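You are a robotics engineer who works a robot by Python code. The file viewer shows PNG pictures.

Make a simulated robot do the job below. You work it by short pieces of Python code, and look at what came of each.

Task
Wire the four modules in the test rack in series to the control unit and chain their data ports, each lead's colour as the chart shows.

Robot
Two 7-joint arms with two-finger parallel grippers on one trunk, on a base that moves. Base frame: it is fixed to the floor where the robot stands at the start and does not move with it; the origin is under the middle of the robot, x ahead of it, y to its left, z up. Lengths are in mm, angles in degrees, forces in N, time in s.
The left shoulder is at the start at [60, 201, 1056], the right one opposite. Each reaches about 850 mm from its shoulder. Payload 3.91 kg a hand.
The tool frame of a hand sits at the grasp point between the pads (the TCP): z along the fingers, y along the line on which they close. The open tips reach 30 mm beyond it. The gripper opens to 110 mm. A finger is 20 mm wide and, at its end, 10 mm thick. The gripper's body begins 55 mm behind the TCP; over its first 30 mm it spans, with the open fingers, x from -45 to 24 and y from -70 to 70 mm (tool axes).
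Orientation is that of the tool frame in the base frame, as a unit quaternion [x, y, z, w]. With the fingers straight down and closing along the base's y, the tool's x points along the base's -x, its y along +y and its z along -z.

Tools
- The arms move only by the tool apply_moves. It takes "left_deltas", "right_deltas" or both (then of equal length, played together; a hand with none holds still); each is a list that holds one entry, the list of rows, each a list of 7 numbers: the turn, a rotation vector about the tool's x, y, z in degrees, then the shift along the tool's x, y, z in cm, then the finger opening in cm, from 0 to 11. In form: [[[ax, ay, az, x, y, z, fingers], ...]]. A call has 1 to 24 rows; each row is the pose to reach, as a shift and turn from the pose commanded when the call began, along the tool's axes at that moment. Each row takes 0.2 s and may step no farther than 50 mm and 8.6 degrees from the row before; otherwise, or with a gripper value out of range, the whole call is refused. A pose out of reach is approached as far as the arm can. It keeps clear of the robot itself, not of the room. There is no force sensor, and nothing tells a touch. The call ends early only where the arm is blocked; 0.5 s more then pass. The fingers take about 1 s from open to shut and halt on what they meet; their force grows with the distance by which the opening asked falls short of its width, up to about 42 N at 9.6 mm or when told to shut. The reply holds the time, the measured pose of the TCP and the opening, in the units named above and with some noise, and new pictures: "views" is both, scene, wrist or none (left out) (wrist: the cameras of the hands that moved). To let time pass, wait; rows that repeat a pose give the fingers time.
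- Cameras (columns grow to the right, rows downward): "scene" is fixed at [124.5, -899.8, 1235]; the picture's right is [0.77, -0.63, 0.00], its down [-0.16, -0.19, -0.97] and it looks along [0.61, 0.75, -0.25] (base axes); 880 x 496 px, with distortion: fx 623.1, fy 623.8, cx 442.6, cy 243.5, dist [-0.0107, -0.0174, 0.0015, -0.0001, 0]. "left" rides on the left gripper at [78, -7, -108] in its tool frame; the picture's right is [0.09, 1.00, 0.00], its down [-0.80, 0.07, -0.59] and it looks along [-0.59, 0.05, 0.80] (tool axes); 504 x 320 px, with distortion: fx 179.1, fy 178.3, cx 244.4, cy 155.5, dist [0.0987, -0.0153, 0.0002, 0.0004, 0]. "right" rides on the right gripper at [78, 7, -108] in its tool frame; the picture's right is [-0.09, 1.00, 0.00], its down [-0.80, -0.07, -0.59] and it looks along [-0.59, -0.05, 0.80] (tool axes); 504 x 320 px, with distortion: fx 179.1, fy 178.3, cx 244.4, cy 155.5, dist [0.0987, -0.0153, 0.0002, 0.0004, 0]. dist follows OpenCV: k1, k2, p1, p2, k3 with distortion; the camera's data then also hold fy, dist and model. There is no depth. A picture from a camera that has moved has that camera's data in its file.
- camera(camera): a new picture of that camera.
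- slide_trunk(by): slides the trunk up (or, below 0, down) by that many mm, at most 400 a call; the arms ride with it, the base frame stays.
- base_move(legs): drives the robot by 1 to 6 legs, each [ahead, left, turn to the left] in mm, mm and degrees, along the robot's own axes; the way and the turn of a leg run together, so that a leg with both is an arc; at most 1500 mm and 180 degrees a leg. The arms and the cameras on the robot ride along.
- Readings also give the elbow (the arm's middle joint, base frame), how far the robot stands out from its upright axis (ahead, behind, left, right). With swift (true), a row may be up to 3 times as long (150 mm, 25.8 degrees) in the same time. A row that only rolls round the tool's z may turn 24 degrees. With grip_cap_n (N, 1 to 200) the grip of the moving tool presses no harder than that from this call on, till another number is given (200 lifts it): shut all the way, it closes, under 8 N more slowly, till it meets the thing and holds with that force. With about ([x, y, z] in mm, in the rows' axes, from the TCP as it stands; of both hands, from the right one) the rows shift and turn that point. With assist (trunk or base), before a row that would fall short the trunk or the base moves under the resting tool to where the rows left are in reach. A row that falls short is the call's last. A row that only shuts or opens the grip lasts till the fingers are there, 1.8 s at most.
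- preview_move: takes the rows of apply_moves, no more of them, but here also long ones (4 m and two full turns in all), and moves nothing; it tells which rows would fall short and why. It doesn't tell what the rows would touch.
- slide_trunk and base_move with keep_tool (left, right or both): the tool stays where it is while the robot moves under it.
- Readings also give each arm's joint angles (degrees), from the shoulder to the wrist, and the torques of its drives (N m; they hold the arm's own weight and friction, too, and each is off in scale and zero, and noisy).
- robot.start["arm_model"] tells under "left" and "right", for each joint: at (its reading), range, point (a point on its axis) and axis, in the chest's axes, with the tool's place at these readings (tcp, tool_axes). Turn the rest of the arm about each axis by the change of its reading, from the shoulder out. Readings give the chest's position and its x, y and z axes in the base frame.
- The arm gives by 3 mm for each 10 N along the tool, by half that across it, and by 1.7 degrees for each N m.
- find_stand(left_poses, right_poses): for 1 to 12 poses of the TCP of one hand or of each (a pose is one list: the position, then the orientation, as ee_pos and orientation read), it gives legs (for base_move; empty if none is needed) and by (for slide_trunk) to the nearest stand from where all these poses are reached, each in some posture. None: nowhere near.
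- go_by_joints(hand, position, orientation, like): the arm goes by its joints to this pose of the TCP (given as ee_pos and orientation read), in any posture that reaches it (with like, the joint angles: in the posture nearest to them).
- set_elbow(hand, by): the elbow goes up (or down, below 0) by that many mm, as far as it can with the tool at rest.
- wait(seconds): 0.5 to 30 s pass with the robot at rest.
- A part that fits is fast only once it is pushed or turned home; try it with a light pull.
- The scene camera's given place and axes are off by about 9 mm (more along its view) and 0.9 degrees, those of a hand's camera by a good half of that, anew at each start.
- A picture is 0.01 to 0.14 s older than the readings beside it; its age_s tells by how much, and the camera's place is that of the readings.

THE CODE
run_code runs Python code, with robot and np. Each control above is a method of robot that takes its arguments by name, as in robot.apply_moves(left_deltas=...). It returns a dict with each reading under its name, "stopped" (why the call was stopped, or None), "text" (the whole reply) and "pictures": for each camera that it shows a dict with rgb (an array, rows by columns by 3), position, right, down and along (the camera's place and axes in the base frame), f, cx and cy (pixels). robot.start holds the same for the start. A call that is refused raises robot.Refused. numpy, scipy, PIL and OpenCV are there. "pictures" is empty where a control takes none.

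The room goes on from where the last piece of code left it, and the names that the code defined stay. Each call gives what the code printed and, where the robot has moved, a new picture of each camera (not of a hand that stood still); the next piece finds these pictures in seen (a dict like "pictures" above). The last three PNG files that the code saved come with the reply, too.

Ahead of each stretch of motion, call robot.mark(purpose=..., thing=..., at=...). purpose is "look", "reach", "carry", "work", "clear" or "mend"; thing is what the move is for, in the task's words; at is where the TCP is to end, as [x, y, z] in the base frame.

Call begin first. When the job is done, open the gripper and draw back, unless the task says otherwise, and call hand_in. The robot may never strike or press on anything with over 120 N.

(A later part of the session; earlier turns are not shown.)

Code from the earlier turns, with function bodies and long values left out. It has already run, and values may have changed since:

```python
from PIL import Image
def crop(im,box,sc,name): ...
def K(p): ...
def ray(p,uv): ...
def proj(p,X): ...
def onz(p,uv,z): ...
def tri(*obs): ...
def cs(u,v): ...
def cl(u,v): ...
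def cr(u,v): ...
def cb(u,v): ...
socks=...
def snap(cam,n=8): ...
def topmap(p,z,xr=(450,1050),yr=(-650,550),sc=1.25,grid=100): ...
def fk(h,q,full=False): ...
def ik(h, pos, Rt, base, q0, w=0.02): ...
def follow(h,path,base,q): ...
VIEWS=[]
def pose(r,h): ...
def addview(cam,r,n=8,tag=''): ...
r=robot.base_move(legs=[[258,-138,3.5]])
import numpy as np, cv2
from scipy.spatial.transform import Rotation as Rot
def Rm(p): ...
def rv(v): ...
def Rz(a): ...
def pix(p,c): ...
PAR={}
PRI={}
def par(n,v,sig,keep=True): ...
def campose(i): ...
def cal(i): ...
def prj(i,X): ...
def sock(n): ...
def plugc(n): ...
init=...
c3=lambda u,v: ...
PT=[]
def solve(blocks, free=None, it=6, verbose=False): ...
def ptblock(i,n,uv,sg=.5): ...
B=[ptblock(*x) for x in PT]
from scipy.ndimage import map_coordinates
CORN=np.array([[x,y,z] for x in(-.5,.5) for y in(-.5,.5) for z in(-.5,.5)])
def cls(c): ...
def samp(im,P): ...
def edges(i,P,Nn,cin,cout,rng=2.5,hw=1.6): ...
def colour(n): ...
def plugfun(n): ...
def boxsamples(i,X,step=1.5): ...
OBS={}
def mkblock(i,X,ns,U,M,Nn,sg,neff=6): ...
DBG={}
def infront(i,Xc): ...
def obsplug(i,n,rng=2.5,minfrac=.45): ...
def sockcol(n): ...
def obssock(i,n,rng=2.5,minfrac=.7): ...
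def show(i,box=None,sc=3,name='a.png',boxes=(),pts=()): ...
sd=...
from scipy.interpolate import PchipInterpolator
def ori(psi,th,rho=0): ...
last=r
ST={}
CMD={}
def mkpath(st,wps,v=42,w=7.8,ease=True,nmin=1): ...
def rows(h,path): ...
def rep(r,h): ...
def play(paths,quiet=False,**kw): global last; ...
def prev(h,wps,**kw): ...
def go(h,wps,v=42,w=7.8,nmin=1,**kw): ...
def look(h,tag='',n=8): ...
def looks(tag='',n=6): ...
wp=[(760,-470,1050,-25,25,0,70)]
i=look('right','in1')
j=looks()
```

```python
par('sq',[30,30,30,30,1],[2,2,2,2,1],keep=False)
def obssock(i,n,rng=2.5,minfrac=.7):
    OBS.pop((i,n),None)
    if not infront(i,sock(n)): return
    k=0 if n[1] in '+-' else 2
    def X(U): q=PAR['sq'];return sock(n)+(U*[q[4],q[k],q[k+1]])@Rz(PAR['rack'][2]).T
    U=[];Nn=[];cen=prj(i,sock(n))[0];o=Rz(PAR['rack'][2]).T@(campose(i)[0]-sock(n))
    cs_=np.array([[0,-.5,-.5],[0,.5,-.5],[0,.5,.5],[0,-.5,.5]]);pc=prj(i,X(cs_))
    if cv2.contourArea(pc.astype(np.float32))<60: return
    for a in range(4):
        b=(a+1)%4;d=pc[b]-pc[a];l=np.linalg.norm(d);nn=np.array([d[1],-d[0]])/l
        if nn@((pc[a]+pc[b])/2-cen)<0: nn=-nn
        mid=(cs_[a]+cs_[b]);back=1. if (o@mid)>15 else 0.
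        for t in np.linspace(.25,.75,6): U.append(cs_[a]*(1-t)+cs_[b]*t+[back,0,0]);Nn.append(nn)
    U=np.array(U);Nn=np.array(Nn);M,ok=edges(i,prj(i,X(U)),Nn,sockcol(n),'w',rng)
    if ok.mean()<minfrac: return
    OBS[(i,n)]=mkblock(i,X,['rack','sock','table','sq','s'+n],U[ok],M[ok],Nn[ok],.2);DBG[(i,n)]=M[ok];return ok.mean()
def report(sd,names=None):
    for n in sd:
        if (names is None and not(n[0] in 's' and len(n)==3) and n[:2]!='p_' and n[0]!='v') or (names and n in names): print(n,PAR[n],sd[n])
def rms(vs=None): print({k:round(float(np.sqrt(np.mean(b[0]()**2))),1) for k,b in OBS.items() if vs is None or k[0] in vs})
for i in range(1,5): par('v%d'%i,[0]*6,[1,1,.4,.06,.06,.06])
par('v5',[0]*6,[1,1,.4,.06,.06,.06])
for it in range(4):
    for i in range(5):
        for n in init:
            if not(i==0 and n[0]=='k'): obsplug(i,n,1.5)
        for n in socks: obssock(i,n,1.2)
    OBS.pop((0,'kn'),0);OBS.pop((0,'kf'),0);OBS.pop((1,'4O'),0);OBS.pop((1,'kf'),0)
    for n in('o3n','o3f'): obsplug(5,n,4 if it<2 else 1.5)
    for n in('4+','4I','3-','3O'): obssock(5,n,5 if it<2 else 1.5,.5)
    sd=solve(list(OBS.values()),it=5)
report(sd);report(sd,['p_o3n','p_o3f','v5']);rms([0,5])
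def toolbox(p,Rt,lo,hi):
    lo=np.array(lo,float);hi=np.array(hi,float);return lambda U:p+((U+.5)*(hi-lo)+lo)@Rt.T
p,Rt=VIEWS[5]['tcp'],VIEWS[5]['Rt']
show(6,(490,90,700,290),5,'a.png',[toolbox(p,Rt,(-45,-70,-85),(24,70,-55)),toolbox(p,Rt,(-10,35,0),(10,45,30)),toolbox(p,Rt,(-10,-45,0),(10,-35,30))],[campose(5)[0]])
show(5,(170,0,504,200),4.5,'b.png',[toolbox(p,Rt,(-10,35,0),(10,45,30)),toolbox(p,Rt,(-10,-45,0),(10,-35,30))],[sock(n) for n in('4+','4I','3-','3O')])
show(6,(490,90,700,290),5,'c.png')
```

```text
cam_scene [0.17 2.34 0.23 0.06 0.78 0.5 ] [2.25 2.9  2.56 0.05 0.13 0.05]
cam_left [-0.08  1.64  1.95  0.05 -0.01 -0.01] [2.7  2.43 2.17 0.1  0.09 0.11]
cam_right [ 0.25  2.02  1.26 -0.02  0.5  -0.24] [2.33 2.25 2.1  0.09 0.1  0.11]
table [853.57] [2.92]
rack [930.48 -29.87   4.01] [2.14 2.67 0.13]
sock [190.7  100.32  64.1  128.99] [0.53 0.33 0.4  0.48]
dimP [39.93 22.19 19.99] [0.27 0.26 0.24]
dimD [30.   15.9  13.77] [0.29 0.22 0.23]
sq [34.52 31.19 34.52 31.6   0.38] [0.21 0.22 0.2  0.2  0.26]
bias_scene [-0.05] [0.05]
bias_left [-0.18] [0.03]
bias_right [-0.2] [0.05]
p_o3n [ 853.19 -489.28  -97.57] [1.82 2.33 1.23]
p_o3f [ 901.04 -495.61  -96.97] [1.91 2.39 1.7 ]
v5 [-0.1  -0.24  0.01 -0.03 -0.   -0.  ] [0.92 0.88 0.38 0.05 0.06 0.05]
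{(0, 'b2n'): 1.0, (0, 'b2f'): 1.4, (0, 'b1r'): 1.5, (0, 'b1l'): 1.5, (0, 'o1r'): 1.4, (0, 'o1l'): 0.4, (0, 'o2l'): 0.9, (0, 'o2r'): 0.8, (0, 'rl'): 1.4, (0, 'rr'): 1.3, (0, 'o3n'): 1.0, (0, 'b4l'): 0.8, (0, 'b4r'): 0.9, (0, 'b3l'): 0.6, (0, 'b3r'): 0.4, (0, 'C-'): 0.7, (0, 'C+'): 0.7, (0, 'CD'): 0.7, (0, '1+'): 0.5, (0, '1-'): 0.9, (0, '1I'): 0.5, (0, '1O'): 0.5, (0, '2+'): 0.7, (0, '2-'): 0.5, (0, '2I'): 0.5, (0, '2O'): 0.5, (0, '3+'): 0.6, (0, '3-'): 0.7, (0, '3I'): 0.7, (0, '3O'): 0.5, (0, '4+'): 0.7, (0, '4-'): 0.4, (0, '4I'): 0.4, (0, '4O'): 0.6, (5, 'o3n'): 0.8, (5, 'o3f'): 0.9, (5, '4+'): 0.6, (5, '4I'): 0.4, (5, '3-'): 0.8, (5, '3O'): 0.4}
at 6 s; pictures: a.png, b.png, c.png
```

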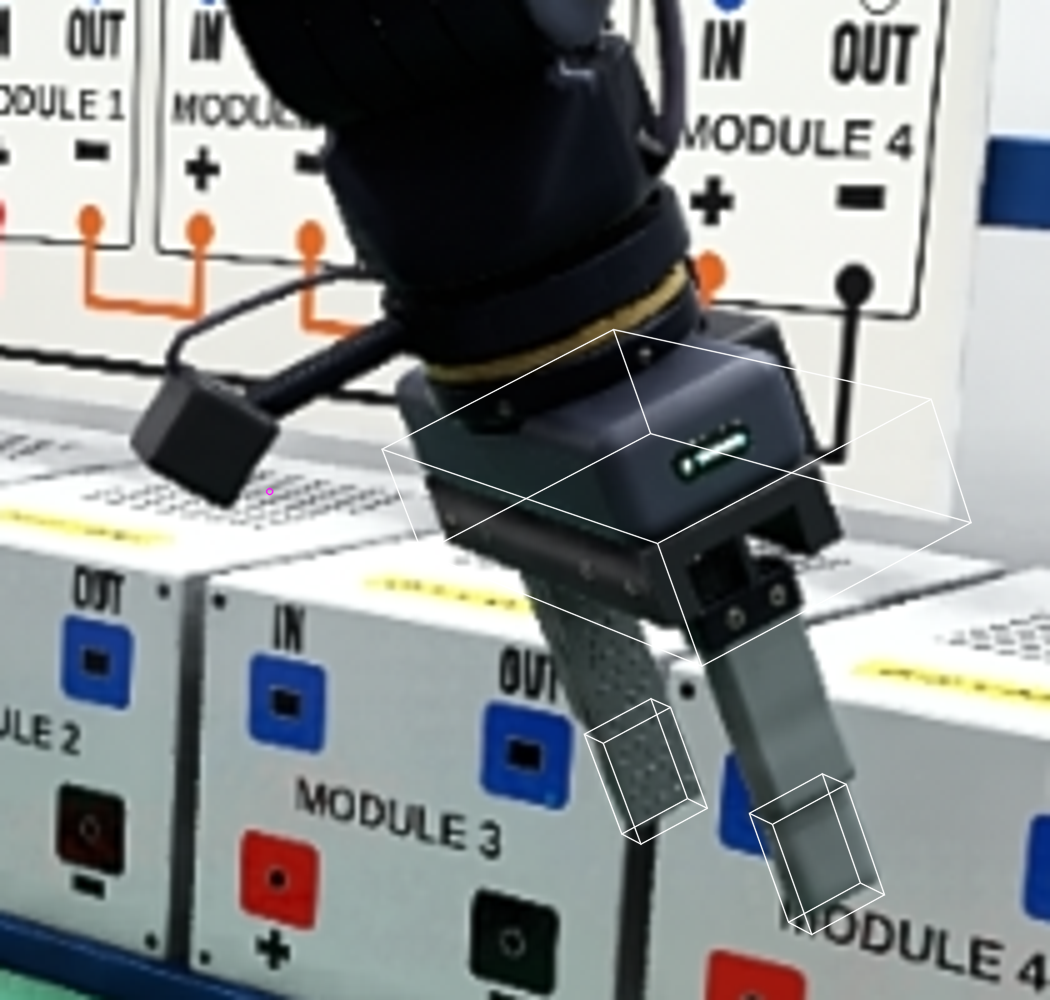

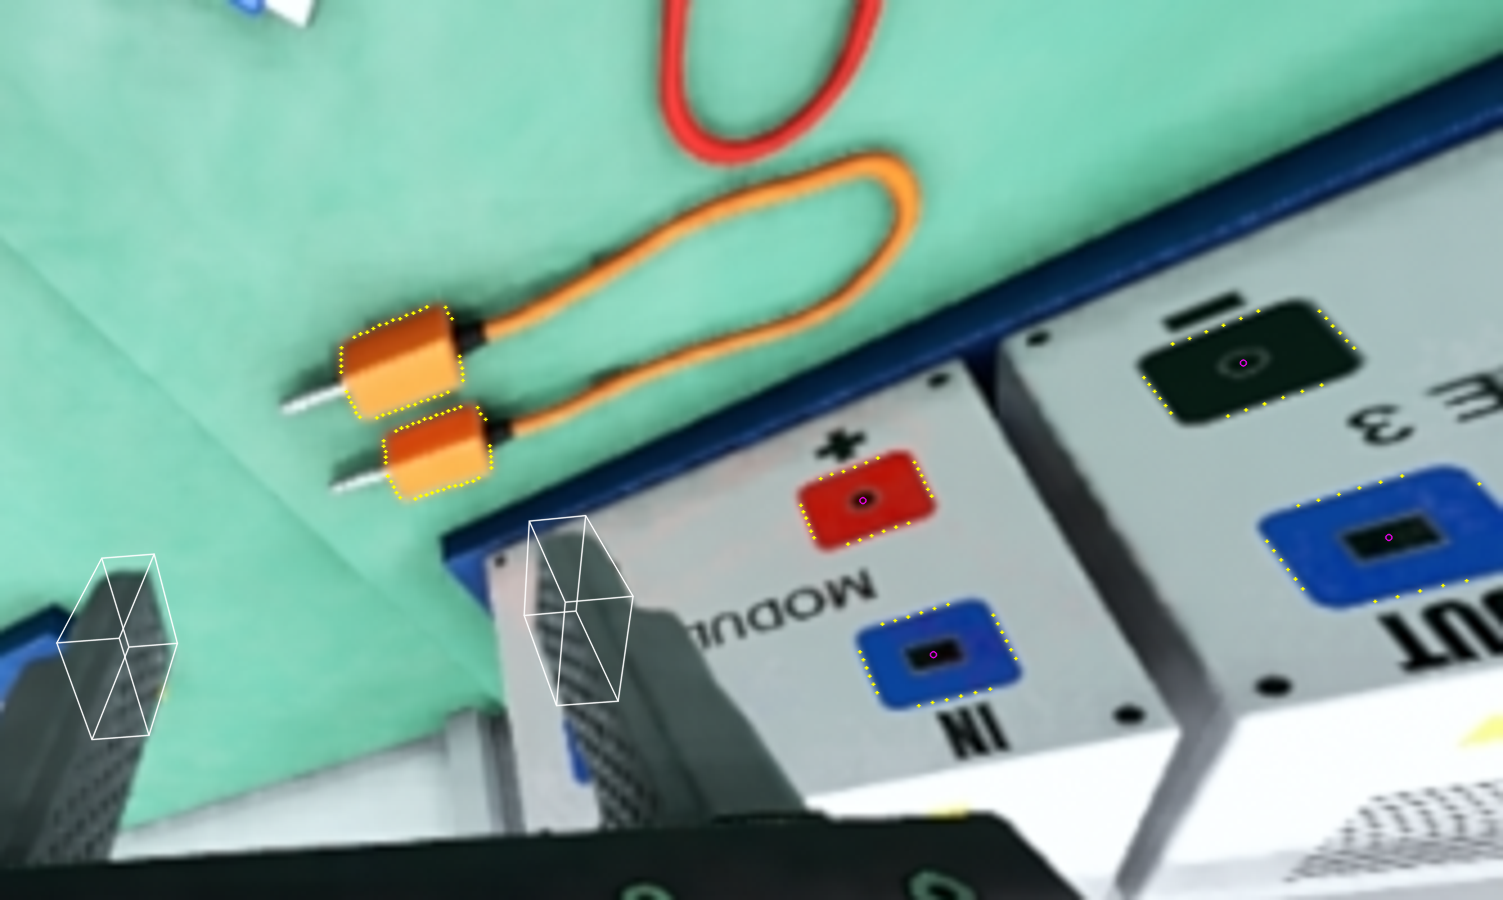

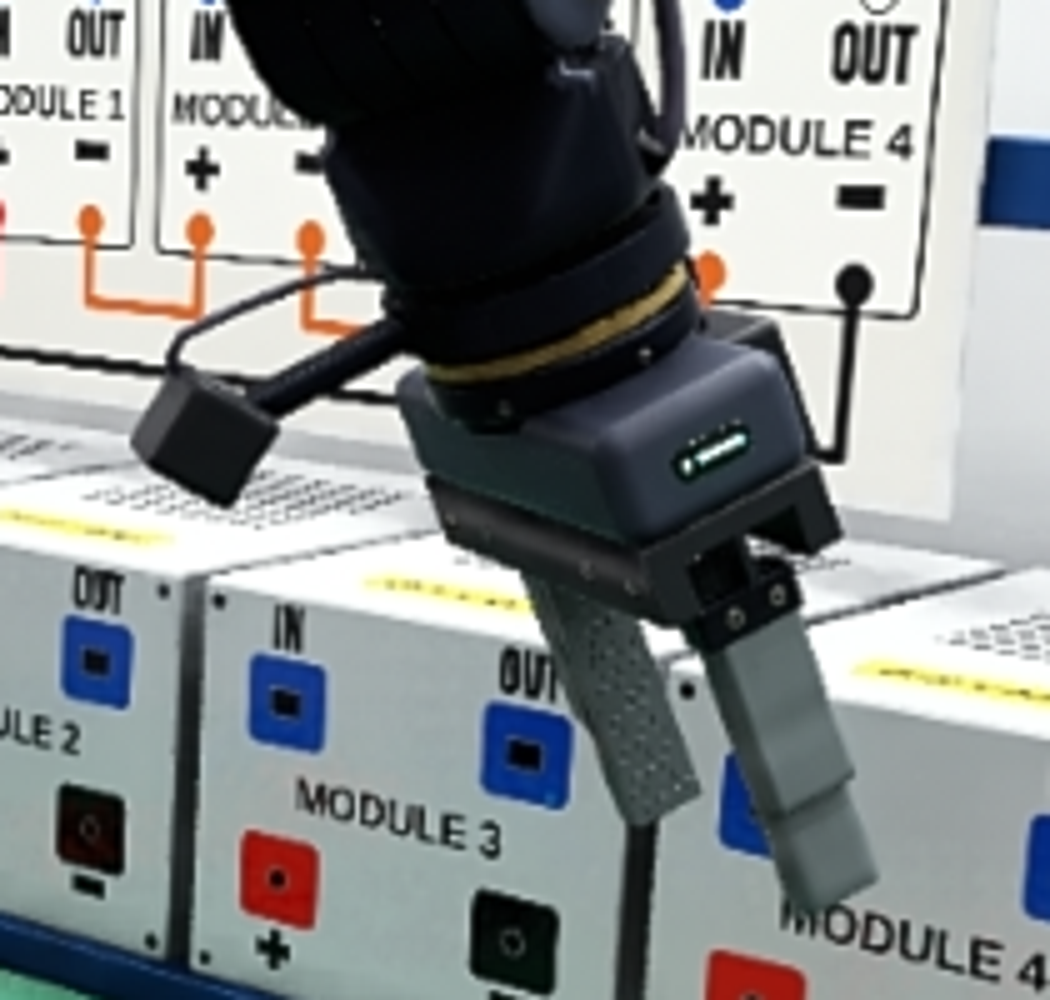

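```python
def grasp_pose(c,psi,th,rho,back,up):
    return np.array(c)+Rz(psi)@rv([rho,0,0])@np.array([-back,0,up])
g=grasp_pose(plugc('o3f'),-90,25,10,12,28)
pre=g-45*ori(-90,25,10)[:,2];print(g,pre)
robot.mark(purpose='reach',thing='orange lead',at=[float(x) for x in g])
go('right',[(850,-466,985,-72,25,7,46),(*pre,-90,25,10,38)])
i=look('right','pre o3f');j=looks();print(i,j)
p,Rt=VIEWS[i]['tcp'],VIEWS[i]['Rt']
def fingers(i,w=None):
    p,Rt=VIEWS[i]['tcp'],VIEWS[i]['Rt'];w=(w or VIEWS[i]['width'])/2
    return [toolbox(p,Rt,(-10,w,5),(10,w+10,30)),toolbox(p,Rt,(-10,-w-10,5),(10,-w,30))]
show(i,(80,0,440,200),4.2,'a.png',[plugfun(n)[0] for n in('o3n','o3f')]+fingers(i))
show(j,(590,230,790,400),5,'b.png',[plugfun(n)[0] for n in('o3n','o3f')]+fingers(i))
```

```text
[ 896.18 -483.61  891.14] [ 889.1  -464.6   931.31]
right t 8.8 pos [ 889.8 -464.   930.9] err [ 0.7   0.6  -0.41] rot [-0.17 -0.22  0.01] w 38.3 q [11.4, 47.6, 9.7, 70.8, -60.9, 63.1, 118.9] tq [-5.6, -16.29, 2.62, -5.73, -0.24, 0.22, -0.05] stop None
7 8
at 9 s; pictures: scene, right, a.png, b.png
```

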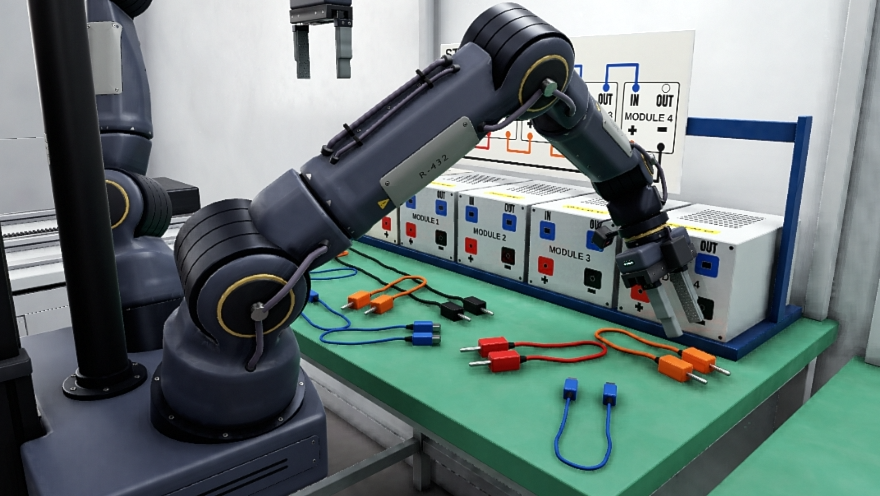

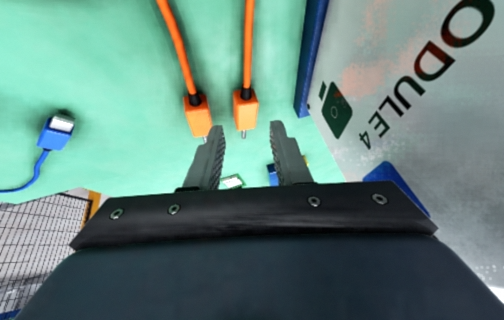

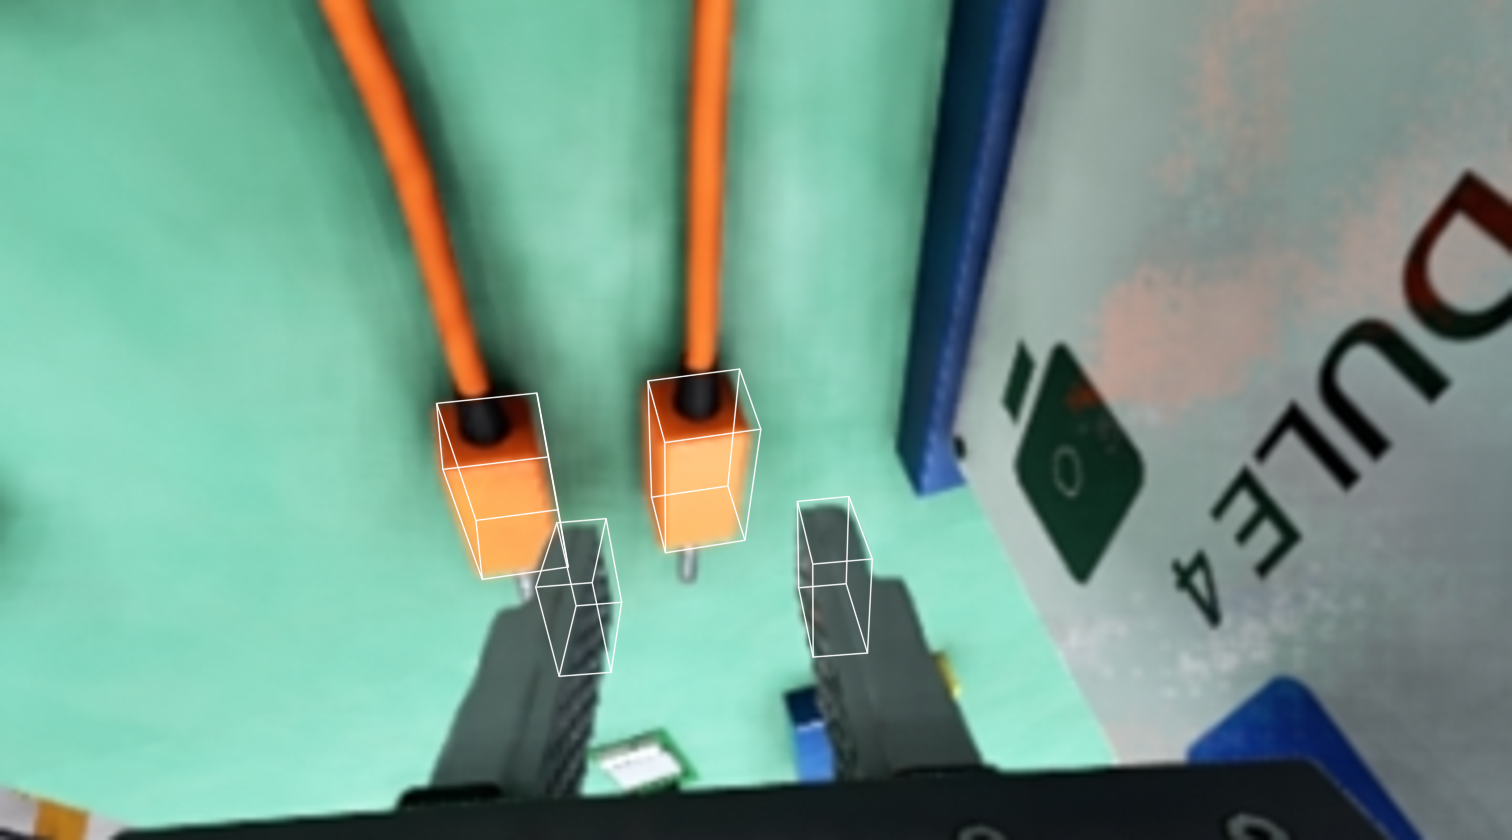

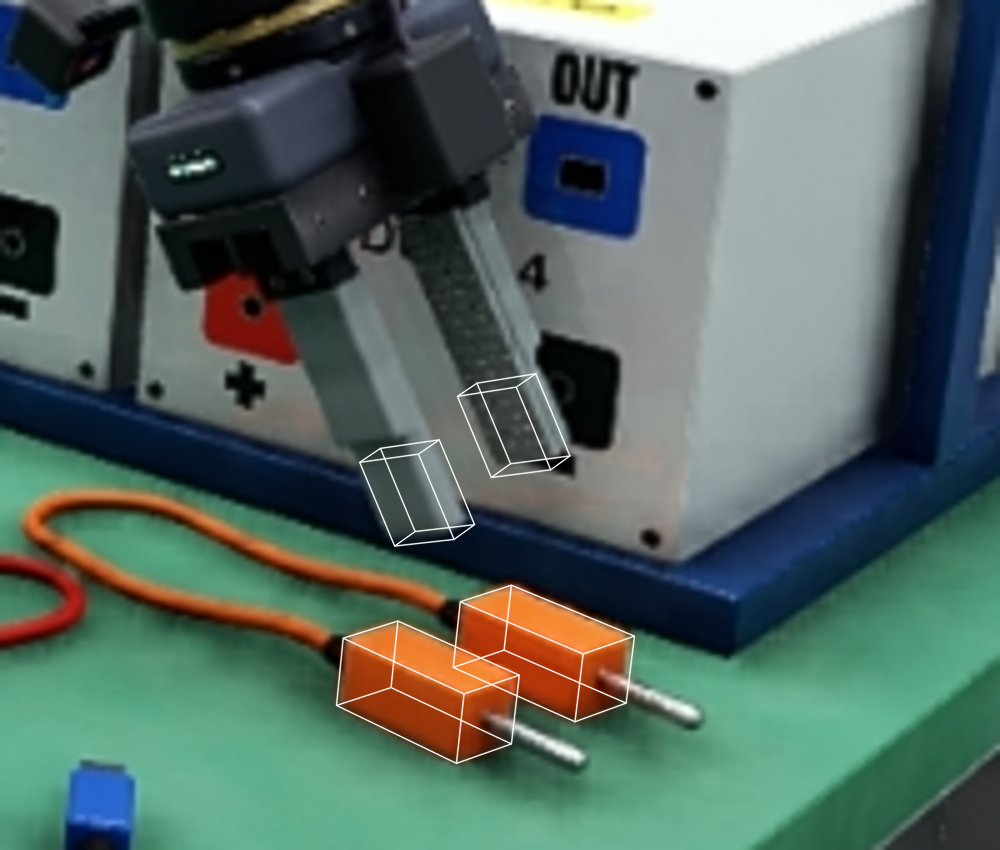

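```python
for it in range(3):
    for n in('o3n','o3f','b4r'): obsplug(7,n,3 if it<2 else 1.5,.3)
    obssock(7,'4-',3,.5)
    sd=solve(list(OBS.values()),it=5)
report(sd);report(sd,['p_o3n','p_o3f','v5','v7']);rms([7])
show(7,(0,60,400,200),3.8,'a.png',fingers(7),[sock('4-')])
# pin length from scene picture
for n,uv in (('o3f',(703,720)),('o3n',(586,764))):
    X=onz(cal(8),((uv[0]+.5)/5-.5+590,(uv[1]+.5)/5-.5+230),PAR['table'][0]+10);print(n,Rz(PAR['p_'+n][2]).T@(X-plugc(n)))
```

```text
cam_scene [-0.03  2.19  0.02  0.09  0.83  0.48] [1.65 2.62 1.8  0.04 0.12 0.04]
cam_left [ 0.68  1.22  1.67 -0.01 -0.03  0.02] [1.88 2.11 2.08 0.09 0.08 0.1 ]
cam_right [ 1.08  1.51  0.33 -0.04  0.55 -0.2 ] [1.06 2.04 1.71 0.08 0.09 0.1 ]
table [853.2] [2.71]
rack [929.72 -28.99   4.06] [1.44 1.52 0.12]
sock [190.74 100.35  63.92 128.86] [0.48 0.3  0.3  0.39]
dimP [39.87 22.15 19.99] [0.25 0.2  0.21]
dimD [29.99 15.83 13.76] [0.27 0.16 0.2 ]
sq [34.5  31.26 34.54 31.62  0.26] [0.2  0.2  0.19 0.19 0.17]
bias_scene [-0.04] [0.04]
bias_left [-0.17] [0.03]
bias_right [-0.18] [0.04]
p_o3n [ 852.54 -488.64  -97.75] [0.78 0.9  0.59]
p_o3f [ 900.05 -494.81  -96.73] [0.81 0.95 0.72]
v5 [-0.19 -0.46 -0.11 -0.03  0.01 -0.  ] [0.74 0.68 0.32 0.05 0.06 0.05]
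v7 [ 0.01  0.01  0.09  0.   -0.01 -0.02] [0.35 0.35 0.32 0.06 0.06 0.06]
{(7, 'o3n'): 1.1, (7, 'o3f'): 0.9, (7, 'b4r'): 0.7, (7, '4-'): 0.5}
o3f [50.06  0.42  0.01]
o3n [50.37  0.31  0.01]
at 9 s; pictures: a.png
```

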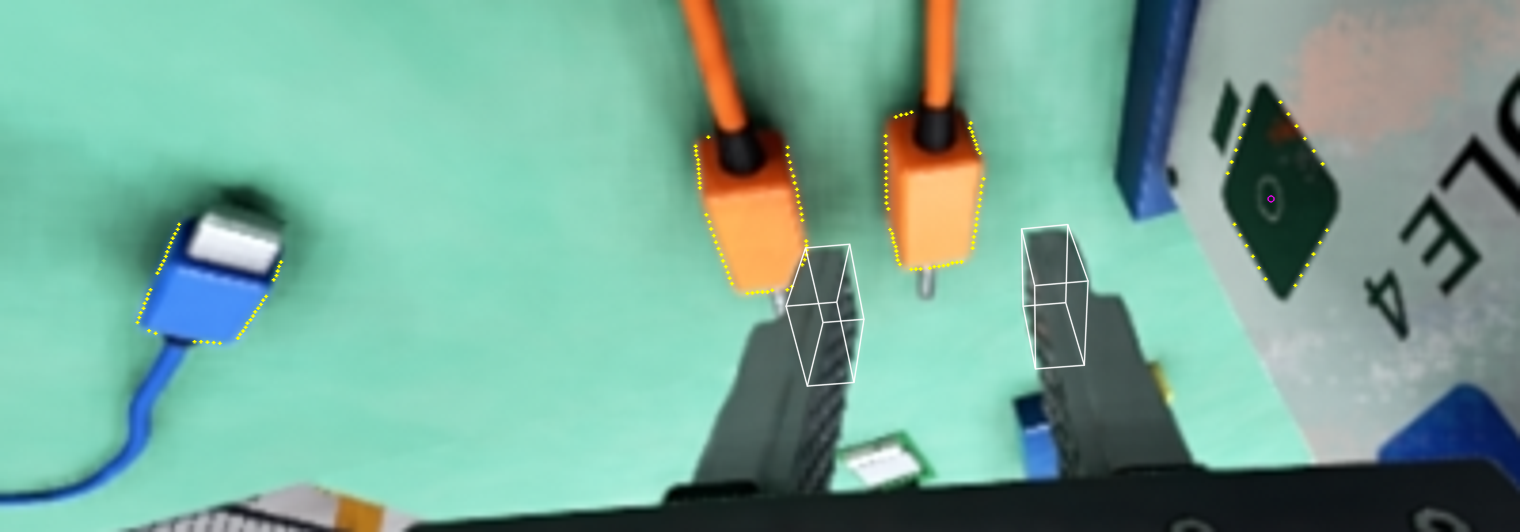

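```python
g=grasp_pose(plugc('o3f'),-91,25,10,12,27.5)-[.5,.6,-.2]
go('right',[(*g,-91,25,10,36)],v=20)
def grip(h,w,**kw):
    x=ST[h].copy();x[6]=w;return play({h:[x]},**kw)
grip('right',0)
i=look('right','grasp o3f');j=looks();print(i,j)
show(i,(130,20,360,200),4.5,'a.png',[plugfun(n)[0] for n in('o3n','o3f')]+fingers(i))
show(j,(620,290,760,400),7,'b.png',[plugfun(n)[0] for n in('o3f',)]+fingers(i))
```

```text
right t 10.2 pos [ 894.6 -483.   890.1] err [-0.39  0.32 -0.38] rot [-0.08  0.05 -0.04] w 36.4 q [14.2, 52.1, 9.2, 68.6, -62.5, 60.1, 119.7] tq [-5.64, -17.82, 2.58, -4.91, -0.3, 0.1, 0.0] stop None
right t 11.1 pos [ 895.5 -483.6  890.4] err [ 0.51 -0.28 -0.08] rot [-0.08  0.05 -0.04] w 21.2 q [14.1, 52.0, 9.3, 68.5, -62.4, 60.3, 119.6] tq [-4.86, -16.52, 2.27, -4.25, -0.15, 0.09, -0.02] stop None
9 10
at 11 s; pictures: scene, right, a.png, b.png
```

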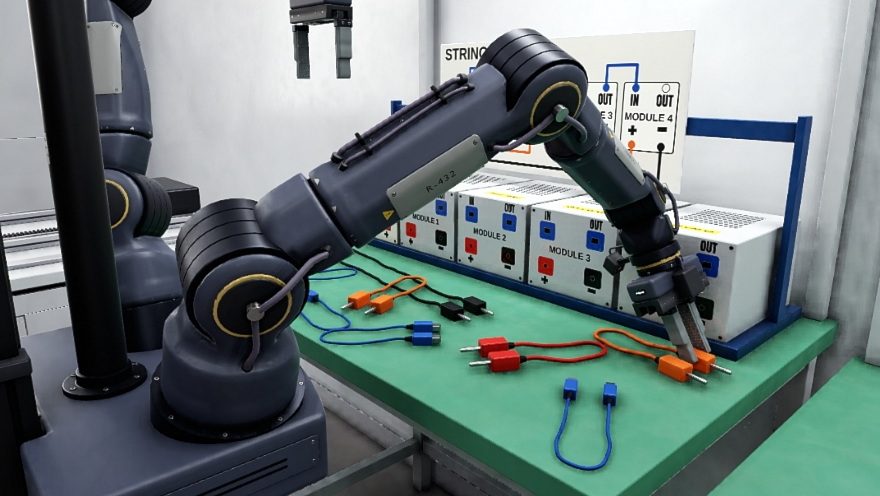

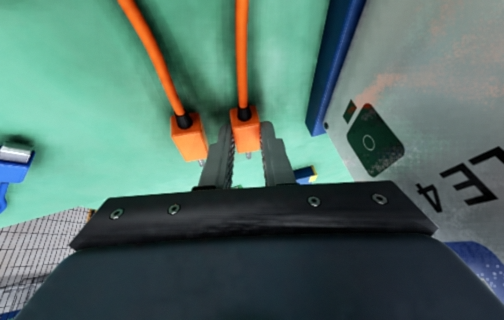

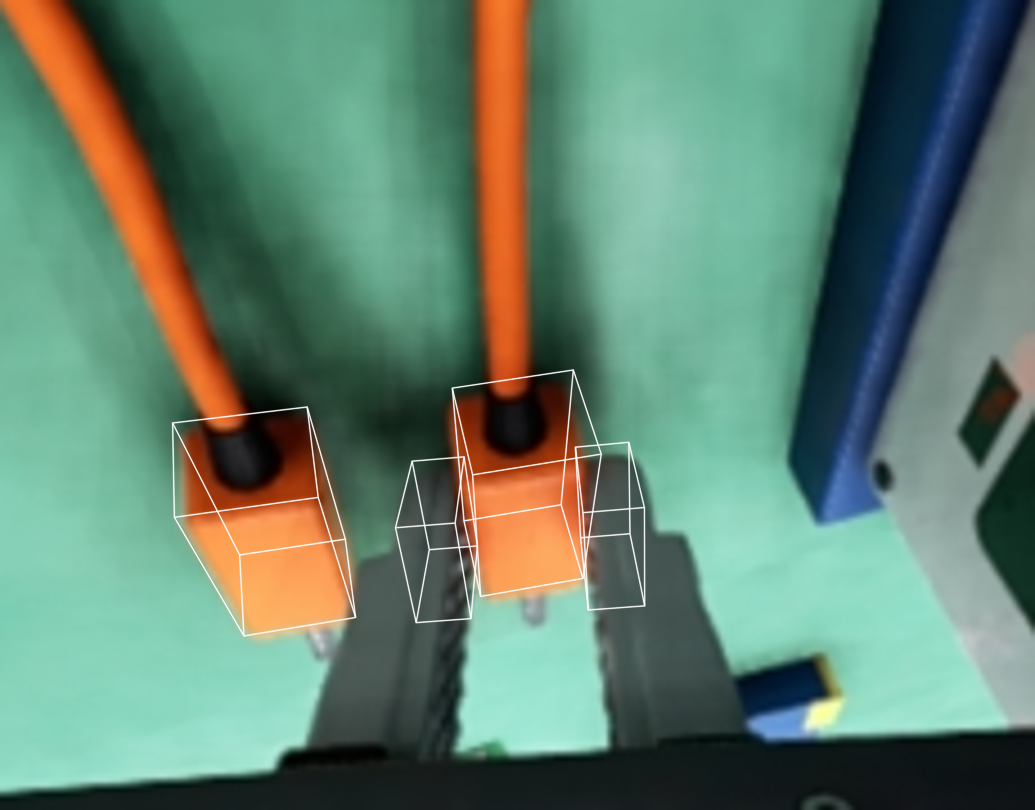

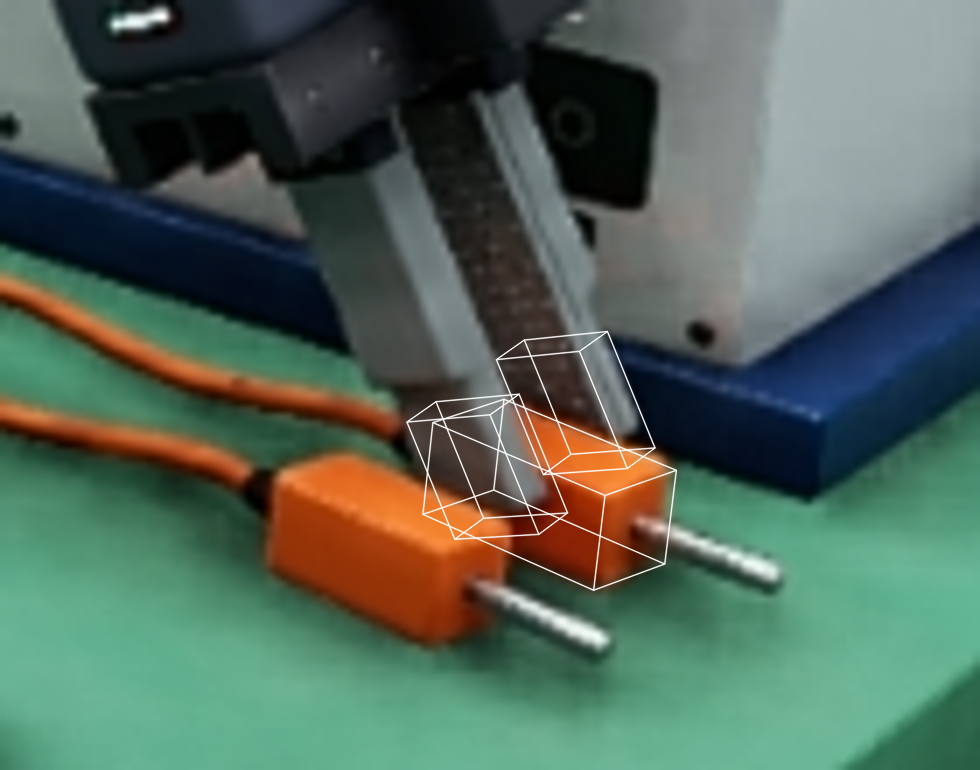

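```python
def ins_pose(n,gap,back,up,lat=0,half=20):
    # TCP for plug front 'gap' mm off the face
    return sock(n)+Rz(PAR['rack'][2])@np.array([-(gap+half+back),-lat,up])
pi_=ins_pose('3-',48,12,27.5);print(pi_)
robot.mark(purpose='carry',thing='orange lead',at=[float(x) for x in ins_pose('3-',0,12,27.5)])
go('right',[(887,-474,935,-88,25,9,0),(852,-400,962,-48,25,3,0),(*pi_,4,25,0,0)],v=36,w=7)
i=look('right','pre 3-');j=looks();print(i,j)
def heldfun(i,n,th=25):
    # h = forward, left, up of plug centre from the TCP, pitch, yaw, roll
    dn='dimD' if n[0]=='b' else 'dimP';hv=VIEWS[i].get('hand',i)
    def X(U):
        v=PAR['h_'+n];p=VIEWS[hv];e=PAR['v%d'%hv];F=rv(e[3:])@p['Rt']@ori(0,th).T
        return p['tcp']+e[:3]+(v[:3]+(U*PAR[dn])@(Rz(v[4])@rv([0,-v[3],0])@rv([v[5],0,0])).T)@F.T
    return X,['h_'+n,dn,'v%d'%hv]
par('h_o3f',[12,0,-26.5,0,0,0],[1.5,.4,1.5,2,.7,.7])
VIEWS[j]['hand']=i
X=heldfun(i,'o3f')[0];tip=X(np.array([[1.25,0,0]]))[0]
show(i,(100,20,400,200),5,'a.png',[X],[sock('3-'),tip])
show(j,(480,220,720,400),5,'b.png',[X],[sock('3-'),tip])
```

```text
[ 866.99 -274.95  944.62]
right t 14.8 pos [ 865.9 -274.3  946. ] err [-1.09  0.65  1.38] rot [-0.09  0.04  0.09] w 21.1 q [15.6, 43.2, 32.2, 90.7, -67.0, 45.4, 47.1] tq [-4.86, -14.52, 5.14, -4.55, -0.09, -0.31, -0.05] stop None
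11 12
at 15 s; pictures: scene, right, a.png, b.png
```

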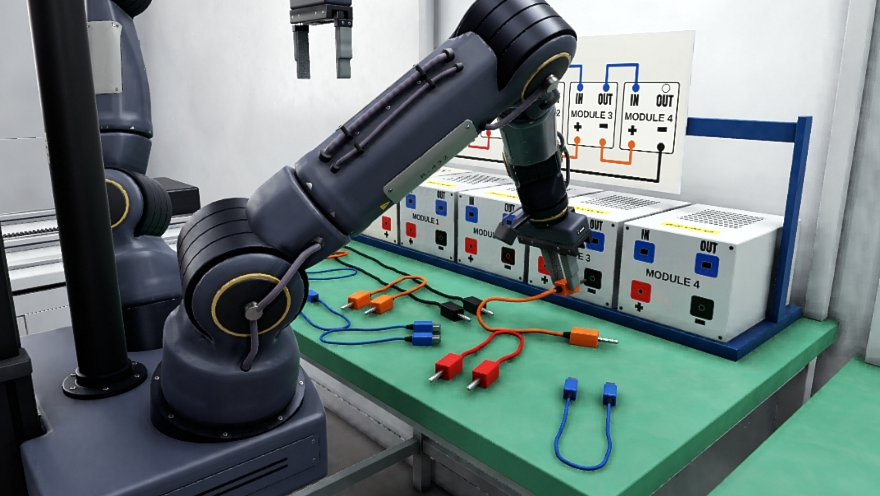

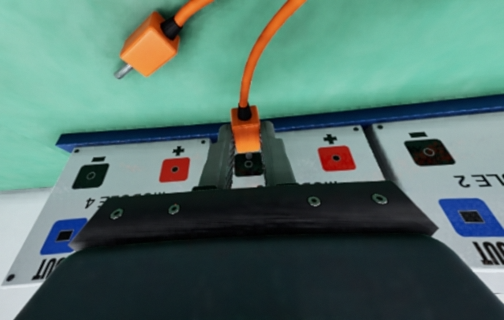

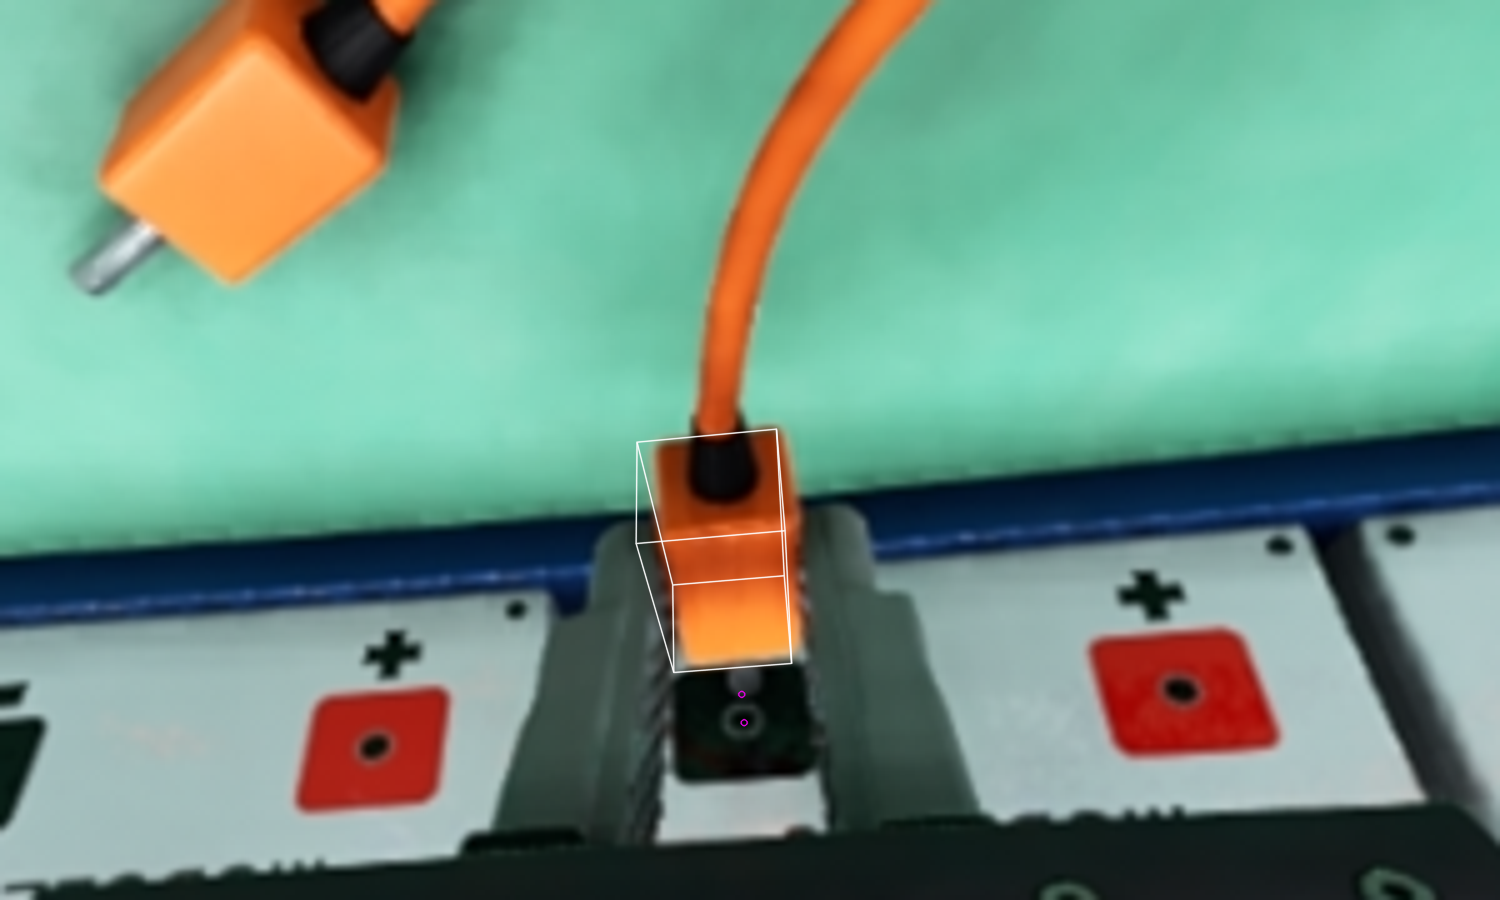

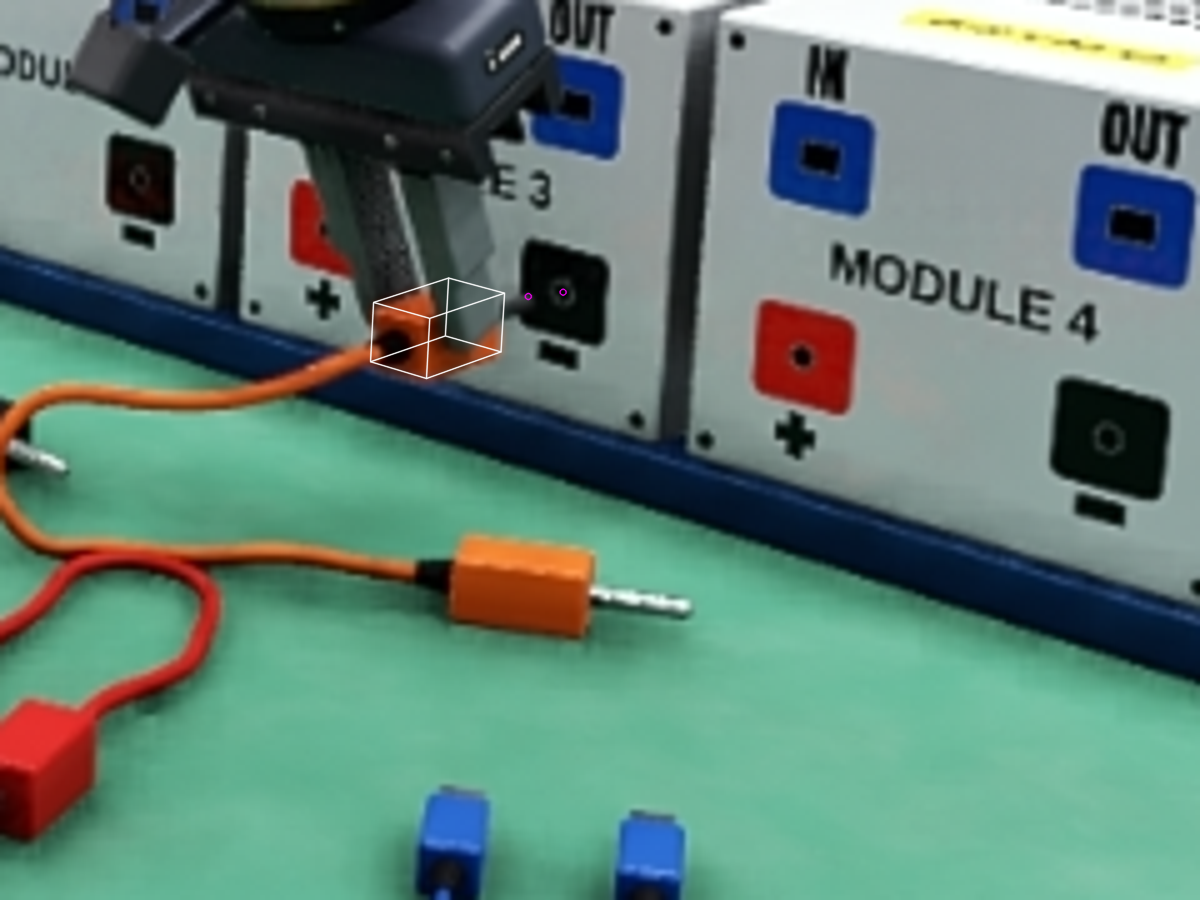

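```python
for i,p in enumerate(VIEWS):
    if p['cam']!='scene': print(i,p['cam'],p['Rt'].T@(p['position']-p['tcp']),(p['Rt'].T@Rm(p).T*100).T.ravel())
for k in range(3):
    p=robot.camera(camera='right')['pictures']['right'];print(p['position'],p['along']*100,VIEWS[11]['position'])
```

```text
1 left [  77.22   -6.6  -108.25] [  8.9   99.6    0.02 -79.94   7.15 -59.65 -59.42   5.29  80.26]
2 right [  80.02    6.68 -109.25] [ -8.84  99.61  -0.43 -80.06  -7.36 -59.47 -59.27  -4.92  80.39]
3 left [  76.71   -7.52 -108.95] [  8.73  99.62  -0.01 -80.06   7.01 -59.51 -59.28   5.2   80.36]
4 right [  78.99    7.96 -108.73] [ -9.04  99.59   0.12 -80.07  -7.2  -59.48 -59.23  -5.47  80.39]
5 right [  77.3     6.82 -109.55] [ -8.79  99.61   0.   -80.08  -7.07 -59.48 -59.25  -5.23  80.39]
7 right [  78.26    5.55 -108.32] [ -9.04  99.59   0.05 -80.12  -7.24 -59.4  -59.15  -5.41  80.45]
9 right [  77.75    6.14 -110.87] [ -8.86  99.61   0.21 -80.11  -7.   -59.45 -59.2   -5.43  80.41]
11 right [  76.86    7.72 -107.25] [ -8.92  99.6   -0.11 -80.13  -7.24 -59.39 -59.16  -5.21  80.45]
[ 750.7 -274.7 1010.8] [ 87.74   0.98 -47.97] [ 750.7 -274.7 1010.8]
[ 750.7 -274.7 1010.8] [ 87.74   0.98 -47.97] [ 750.7 -274.7 1010.8]
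[ 750.7 -274.7 1010.8] [ 87.74   0.98 -47.97] [ 750.7 -274.7 1010.8]
at 15 s; pictures: none, as the robot has not moved
```

```python
MT={'left':np.array([78,-7,-108.]),'right':np.array([78,7,-108.])}
def mR(sg):
    a=np.array([-.5922,.0530*sg,.8041]);r_=np.array([.0891*sg,.996,0]);r_/=np.linalg.norm(r_);a-=r_*(a@r_);a/=np.linalg.norm(a)
    return np.array([r_,np.cross(a,r_),a])
MR={'left':mR(1),'right':mR(-1)}
def fuse(i):
    p=VIEWS[i];h=p['cam']
    if h=='scene' or 'fused' in p: return
    p['fused']=(p['tcp'].copy(),p['position'].copy())
    Rc=Rm(p).T@MR[h];Rt=Rot.from_matrix([Rc,p['Rt']]).mean([.6,.4]).as_matrix()
    t=(p['tcp']+p['position']-Rt@MT[h])/2
    p['tcp']=t;p['Rt']=Rt;p['position']=t+Rt@MT[h];p['Rm']=MR[h]@Rt.T;p['right'],p['down'],p['along']=p['Rm']
for i,p in enumerate(VIEWS):
    if p['cam']!='scene': fuse(i);par('v%d'%i,[0]*6,[.6,.6,.6,.06,.06,.06])
def look(h,tag='',n=8):
    i=addview(h,last,n,tag);fuse(i);VIEWS[i]['cmd']=ST[h].copy();par('v%d'%i,[0]*6,[.6,.6,.6,.06,.06,.06]);return i
def obsheld(i,n,th=25,rng=2.5,cout='gwkbr'):
    X,ns=heldfun(i,n,th);U,Nn=boxsamples(i,X);col=colour(n)
    M,ok=edges(i,prj(i,X(U)),Nn,col,[c for c in cout if c!=col]+['x'],rng)
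    if ok.sum()<4: OBS.pop((i,'h'+n),None);return 0
    f,ns2,c,w=mkblock(i,X,ns,U[ok],M[ok],Nn[ok],.3,8)
    OBS[(i,'h'+n)]=(f,list(dict.fromkeys(ns2)),c,w);DBG[(i,'h'+n)]=M[ok];return ok.mean()
_cls=cls
def cls(c):
    d=_cls(c);r,g,b=c[...,0],c[...,1],c[...,2];d['x']=(c.max(-1)-c.min(-1))<30
    d['o']=(r>g*1.2)&(r>b*1.6)&(r>70)
    return d
for it in range(3):
    for n in('4-','4+','3+','2-','2O'): obssock(11,n,3 if it<1 else 1.5,.5)
    obsplug(9,'o3n',2,.3);obssock(9,'4-',2,.5)
    obsheld(11,'o3f',25,3 if it<2 else 1.5);obsheld(12,'o3f',25,2)
    sd=solve(list(OBS.values()),it=4)
report(sd);report(sd,['v5','v7','v9','v11']);rms([9,11,12])
X=heldfun(11,'o3f')[0];tip=X(np.array([[1.25,0,0]]))[0]
print('tip-sock',Rz(PAR['rack'][2]).T@(tip-sock('3-')))
show(11,(200,80,300,190),9,'a.png',[X],[sock('3-'),tip])
show(12,(540,255,620,310),14,'b.png',[X],[sock('3-'),tip])
```

```text
cam_scene [2.93 1.41 0.85 0.1  0.93 0.5 ] [1.19 1.38 1.21 0.04 0.08 0.03]
cam_left [-2.73  1.97  1.92 -0.   -0.05  0.08] [1.15 1.27 1.24 0.09 0.07 0.07]
cam_right [-0.1   3.    0.26 -0.03  0.51 -0.13] [0.39 1.04 0.77 0.06 0.06 0.06]
table [854.7] [1.32]
rack [928.45 -31.5    4.18] [0.76 0.78 0.08]
sock [190.09 100.02  63.66 128.48] [0.29 0.22 0.23 0.28]
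dimP [39.74 21.96 19.98] [0.22 0.14 0.18]
dimD [29.94 15.78 13.81] [0.26 0.15 0.19]
sq [34.45 31.44 34.49 31.71  0.13] [0.16 0.15 0.16 0.15 0.13]
bias_scene [-0.06] [0.03]
bias_left [-0.17] [0.02]
bias_right [-0.19] [0.04]
h_o3f [ 13.43   0.13 -27.55   0.45  -0.1   -0.55] [0.59 0.32 1.2  0.8  0.44 0.58]
v5 [ 0.03 -0.46  0.18 -0.03 -0.    0.  ] [0.41 0.37 0.37 0.05 0.06 0.05]
v7 [ 0.28 -0.69 -0.06  0.   -0.02 -0.02] [0.4  0.4  0.33 0.06 0.05 0.05]
v9 [-0.2   0.69  0.56  0.   -0.   -0.01] [0.4  0.4  0.34 0.06 0.06 0.06]
v11 [ 0.16  0.22 -0.41 -0.01 -0.01 -0.01] [0.45 0.49 0.31 0.04 0.06 0.05]
{(11, 'ho3f'): 0.9, (12, 'ho3f'): 1.0, (11, '4-'): 0.4, (11, '4+'): 0.3, (11, '3+'): 0.4, (11, '2-'): 0.5, (11, '2O'): 0.7, (9, 'o3n'): 1.2, (9, '4-'): 0.8}
tip-sock [-16.15   3.04  -0.13]
at 15 s; pictures: a.png, b.png
```

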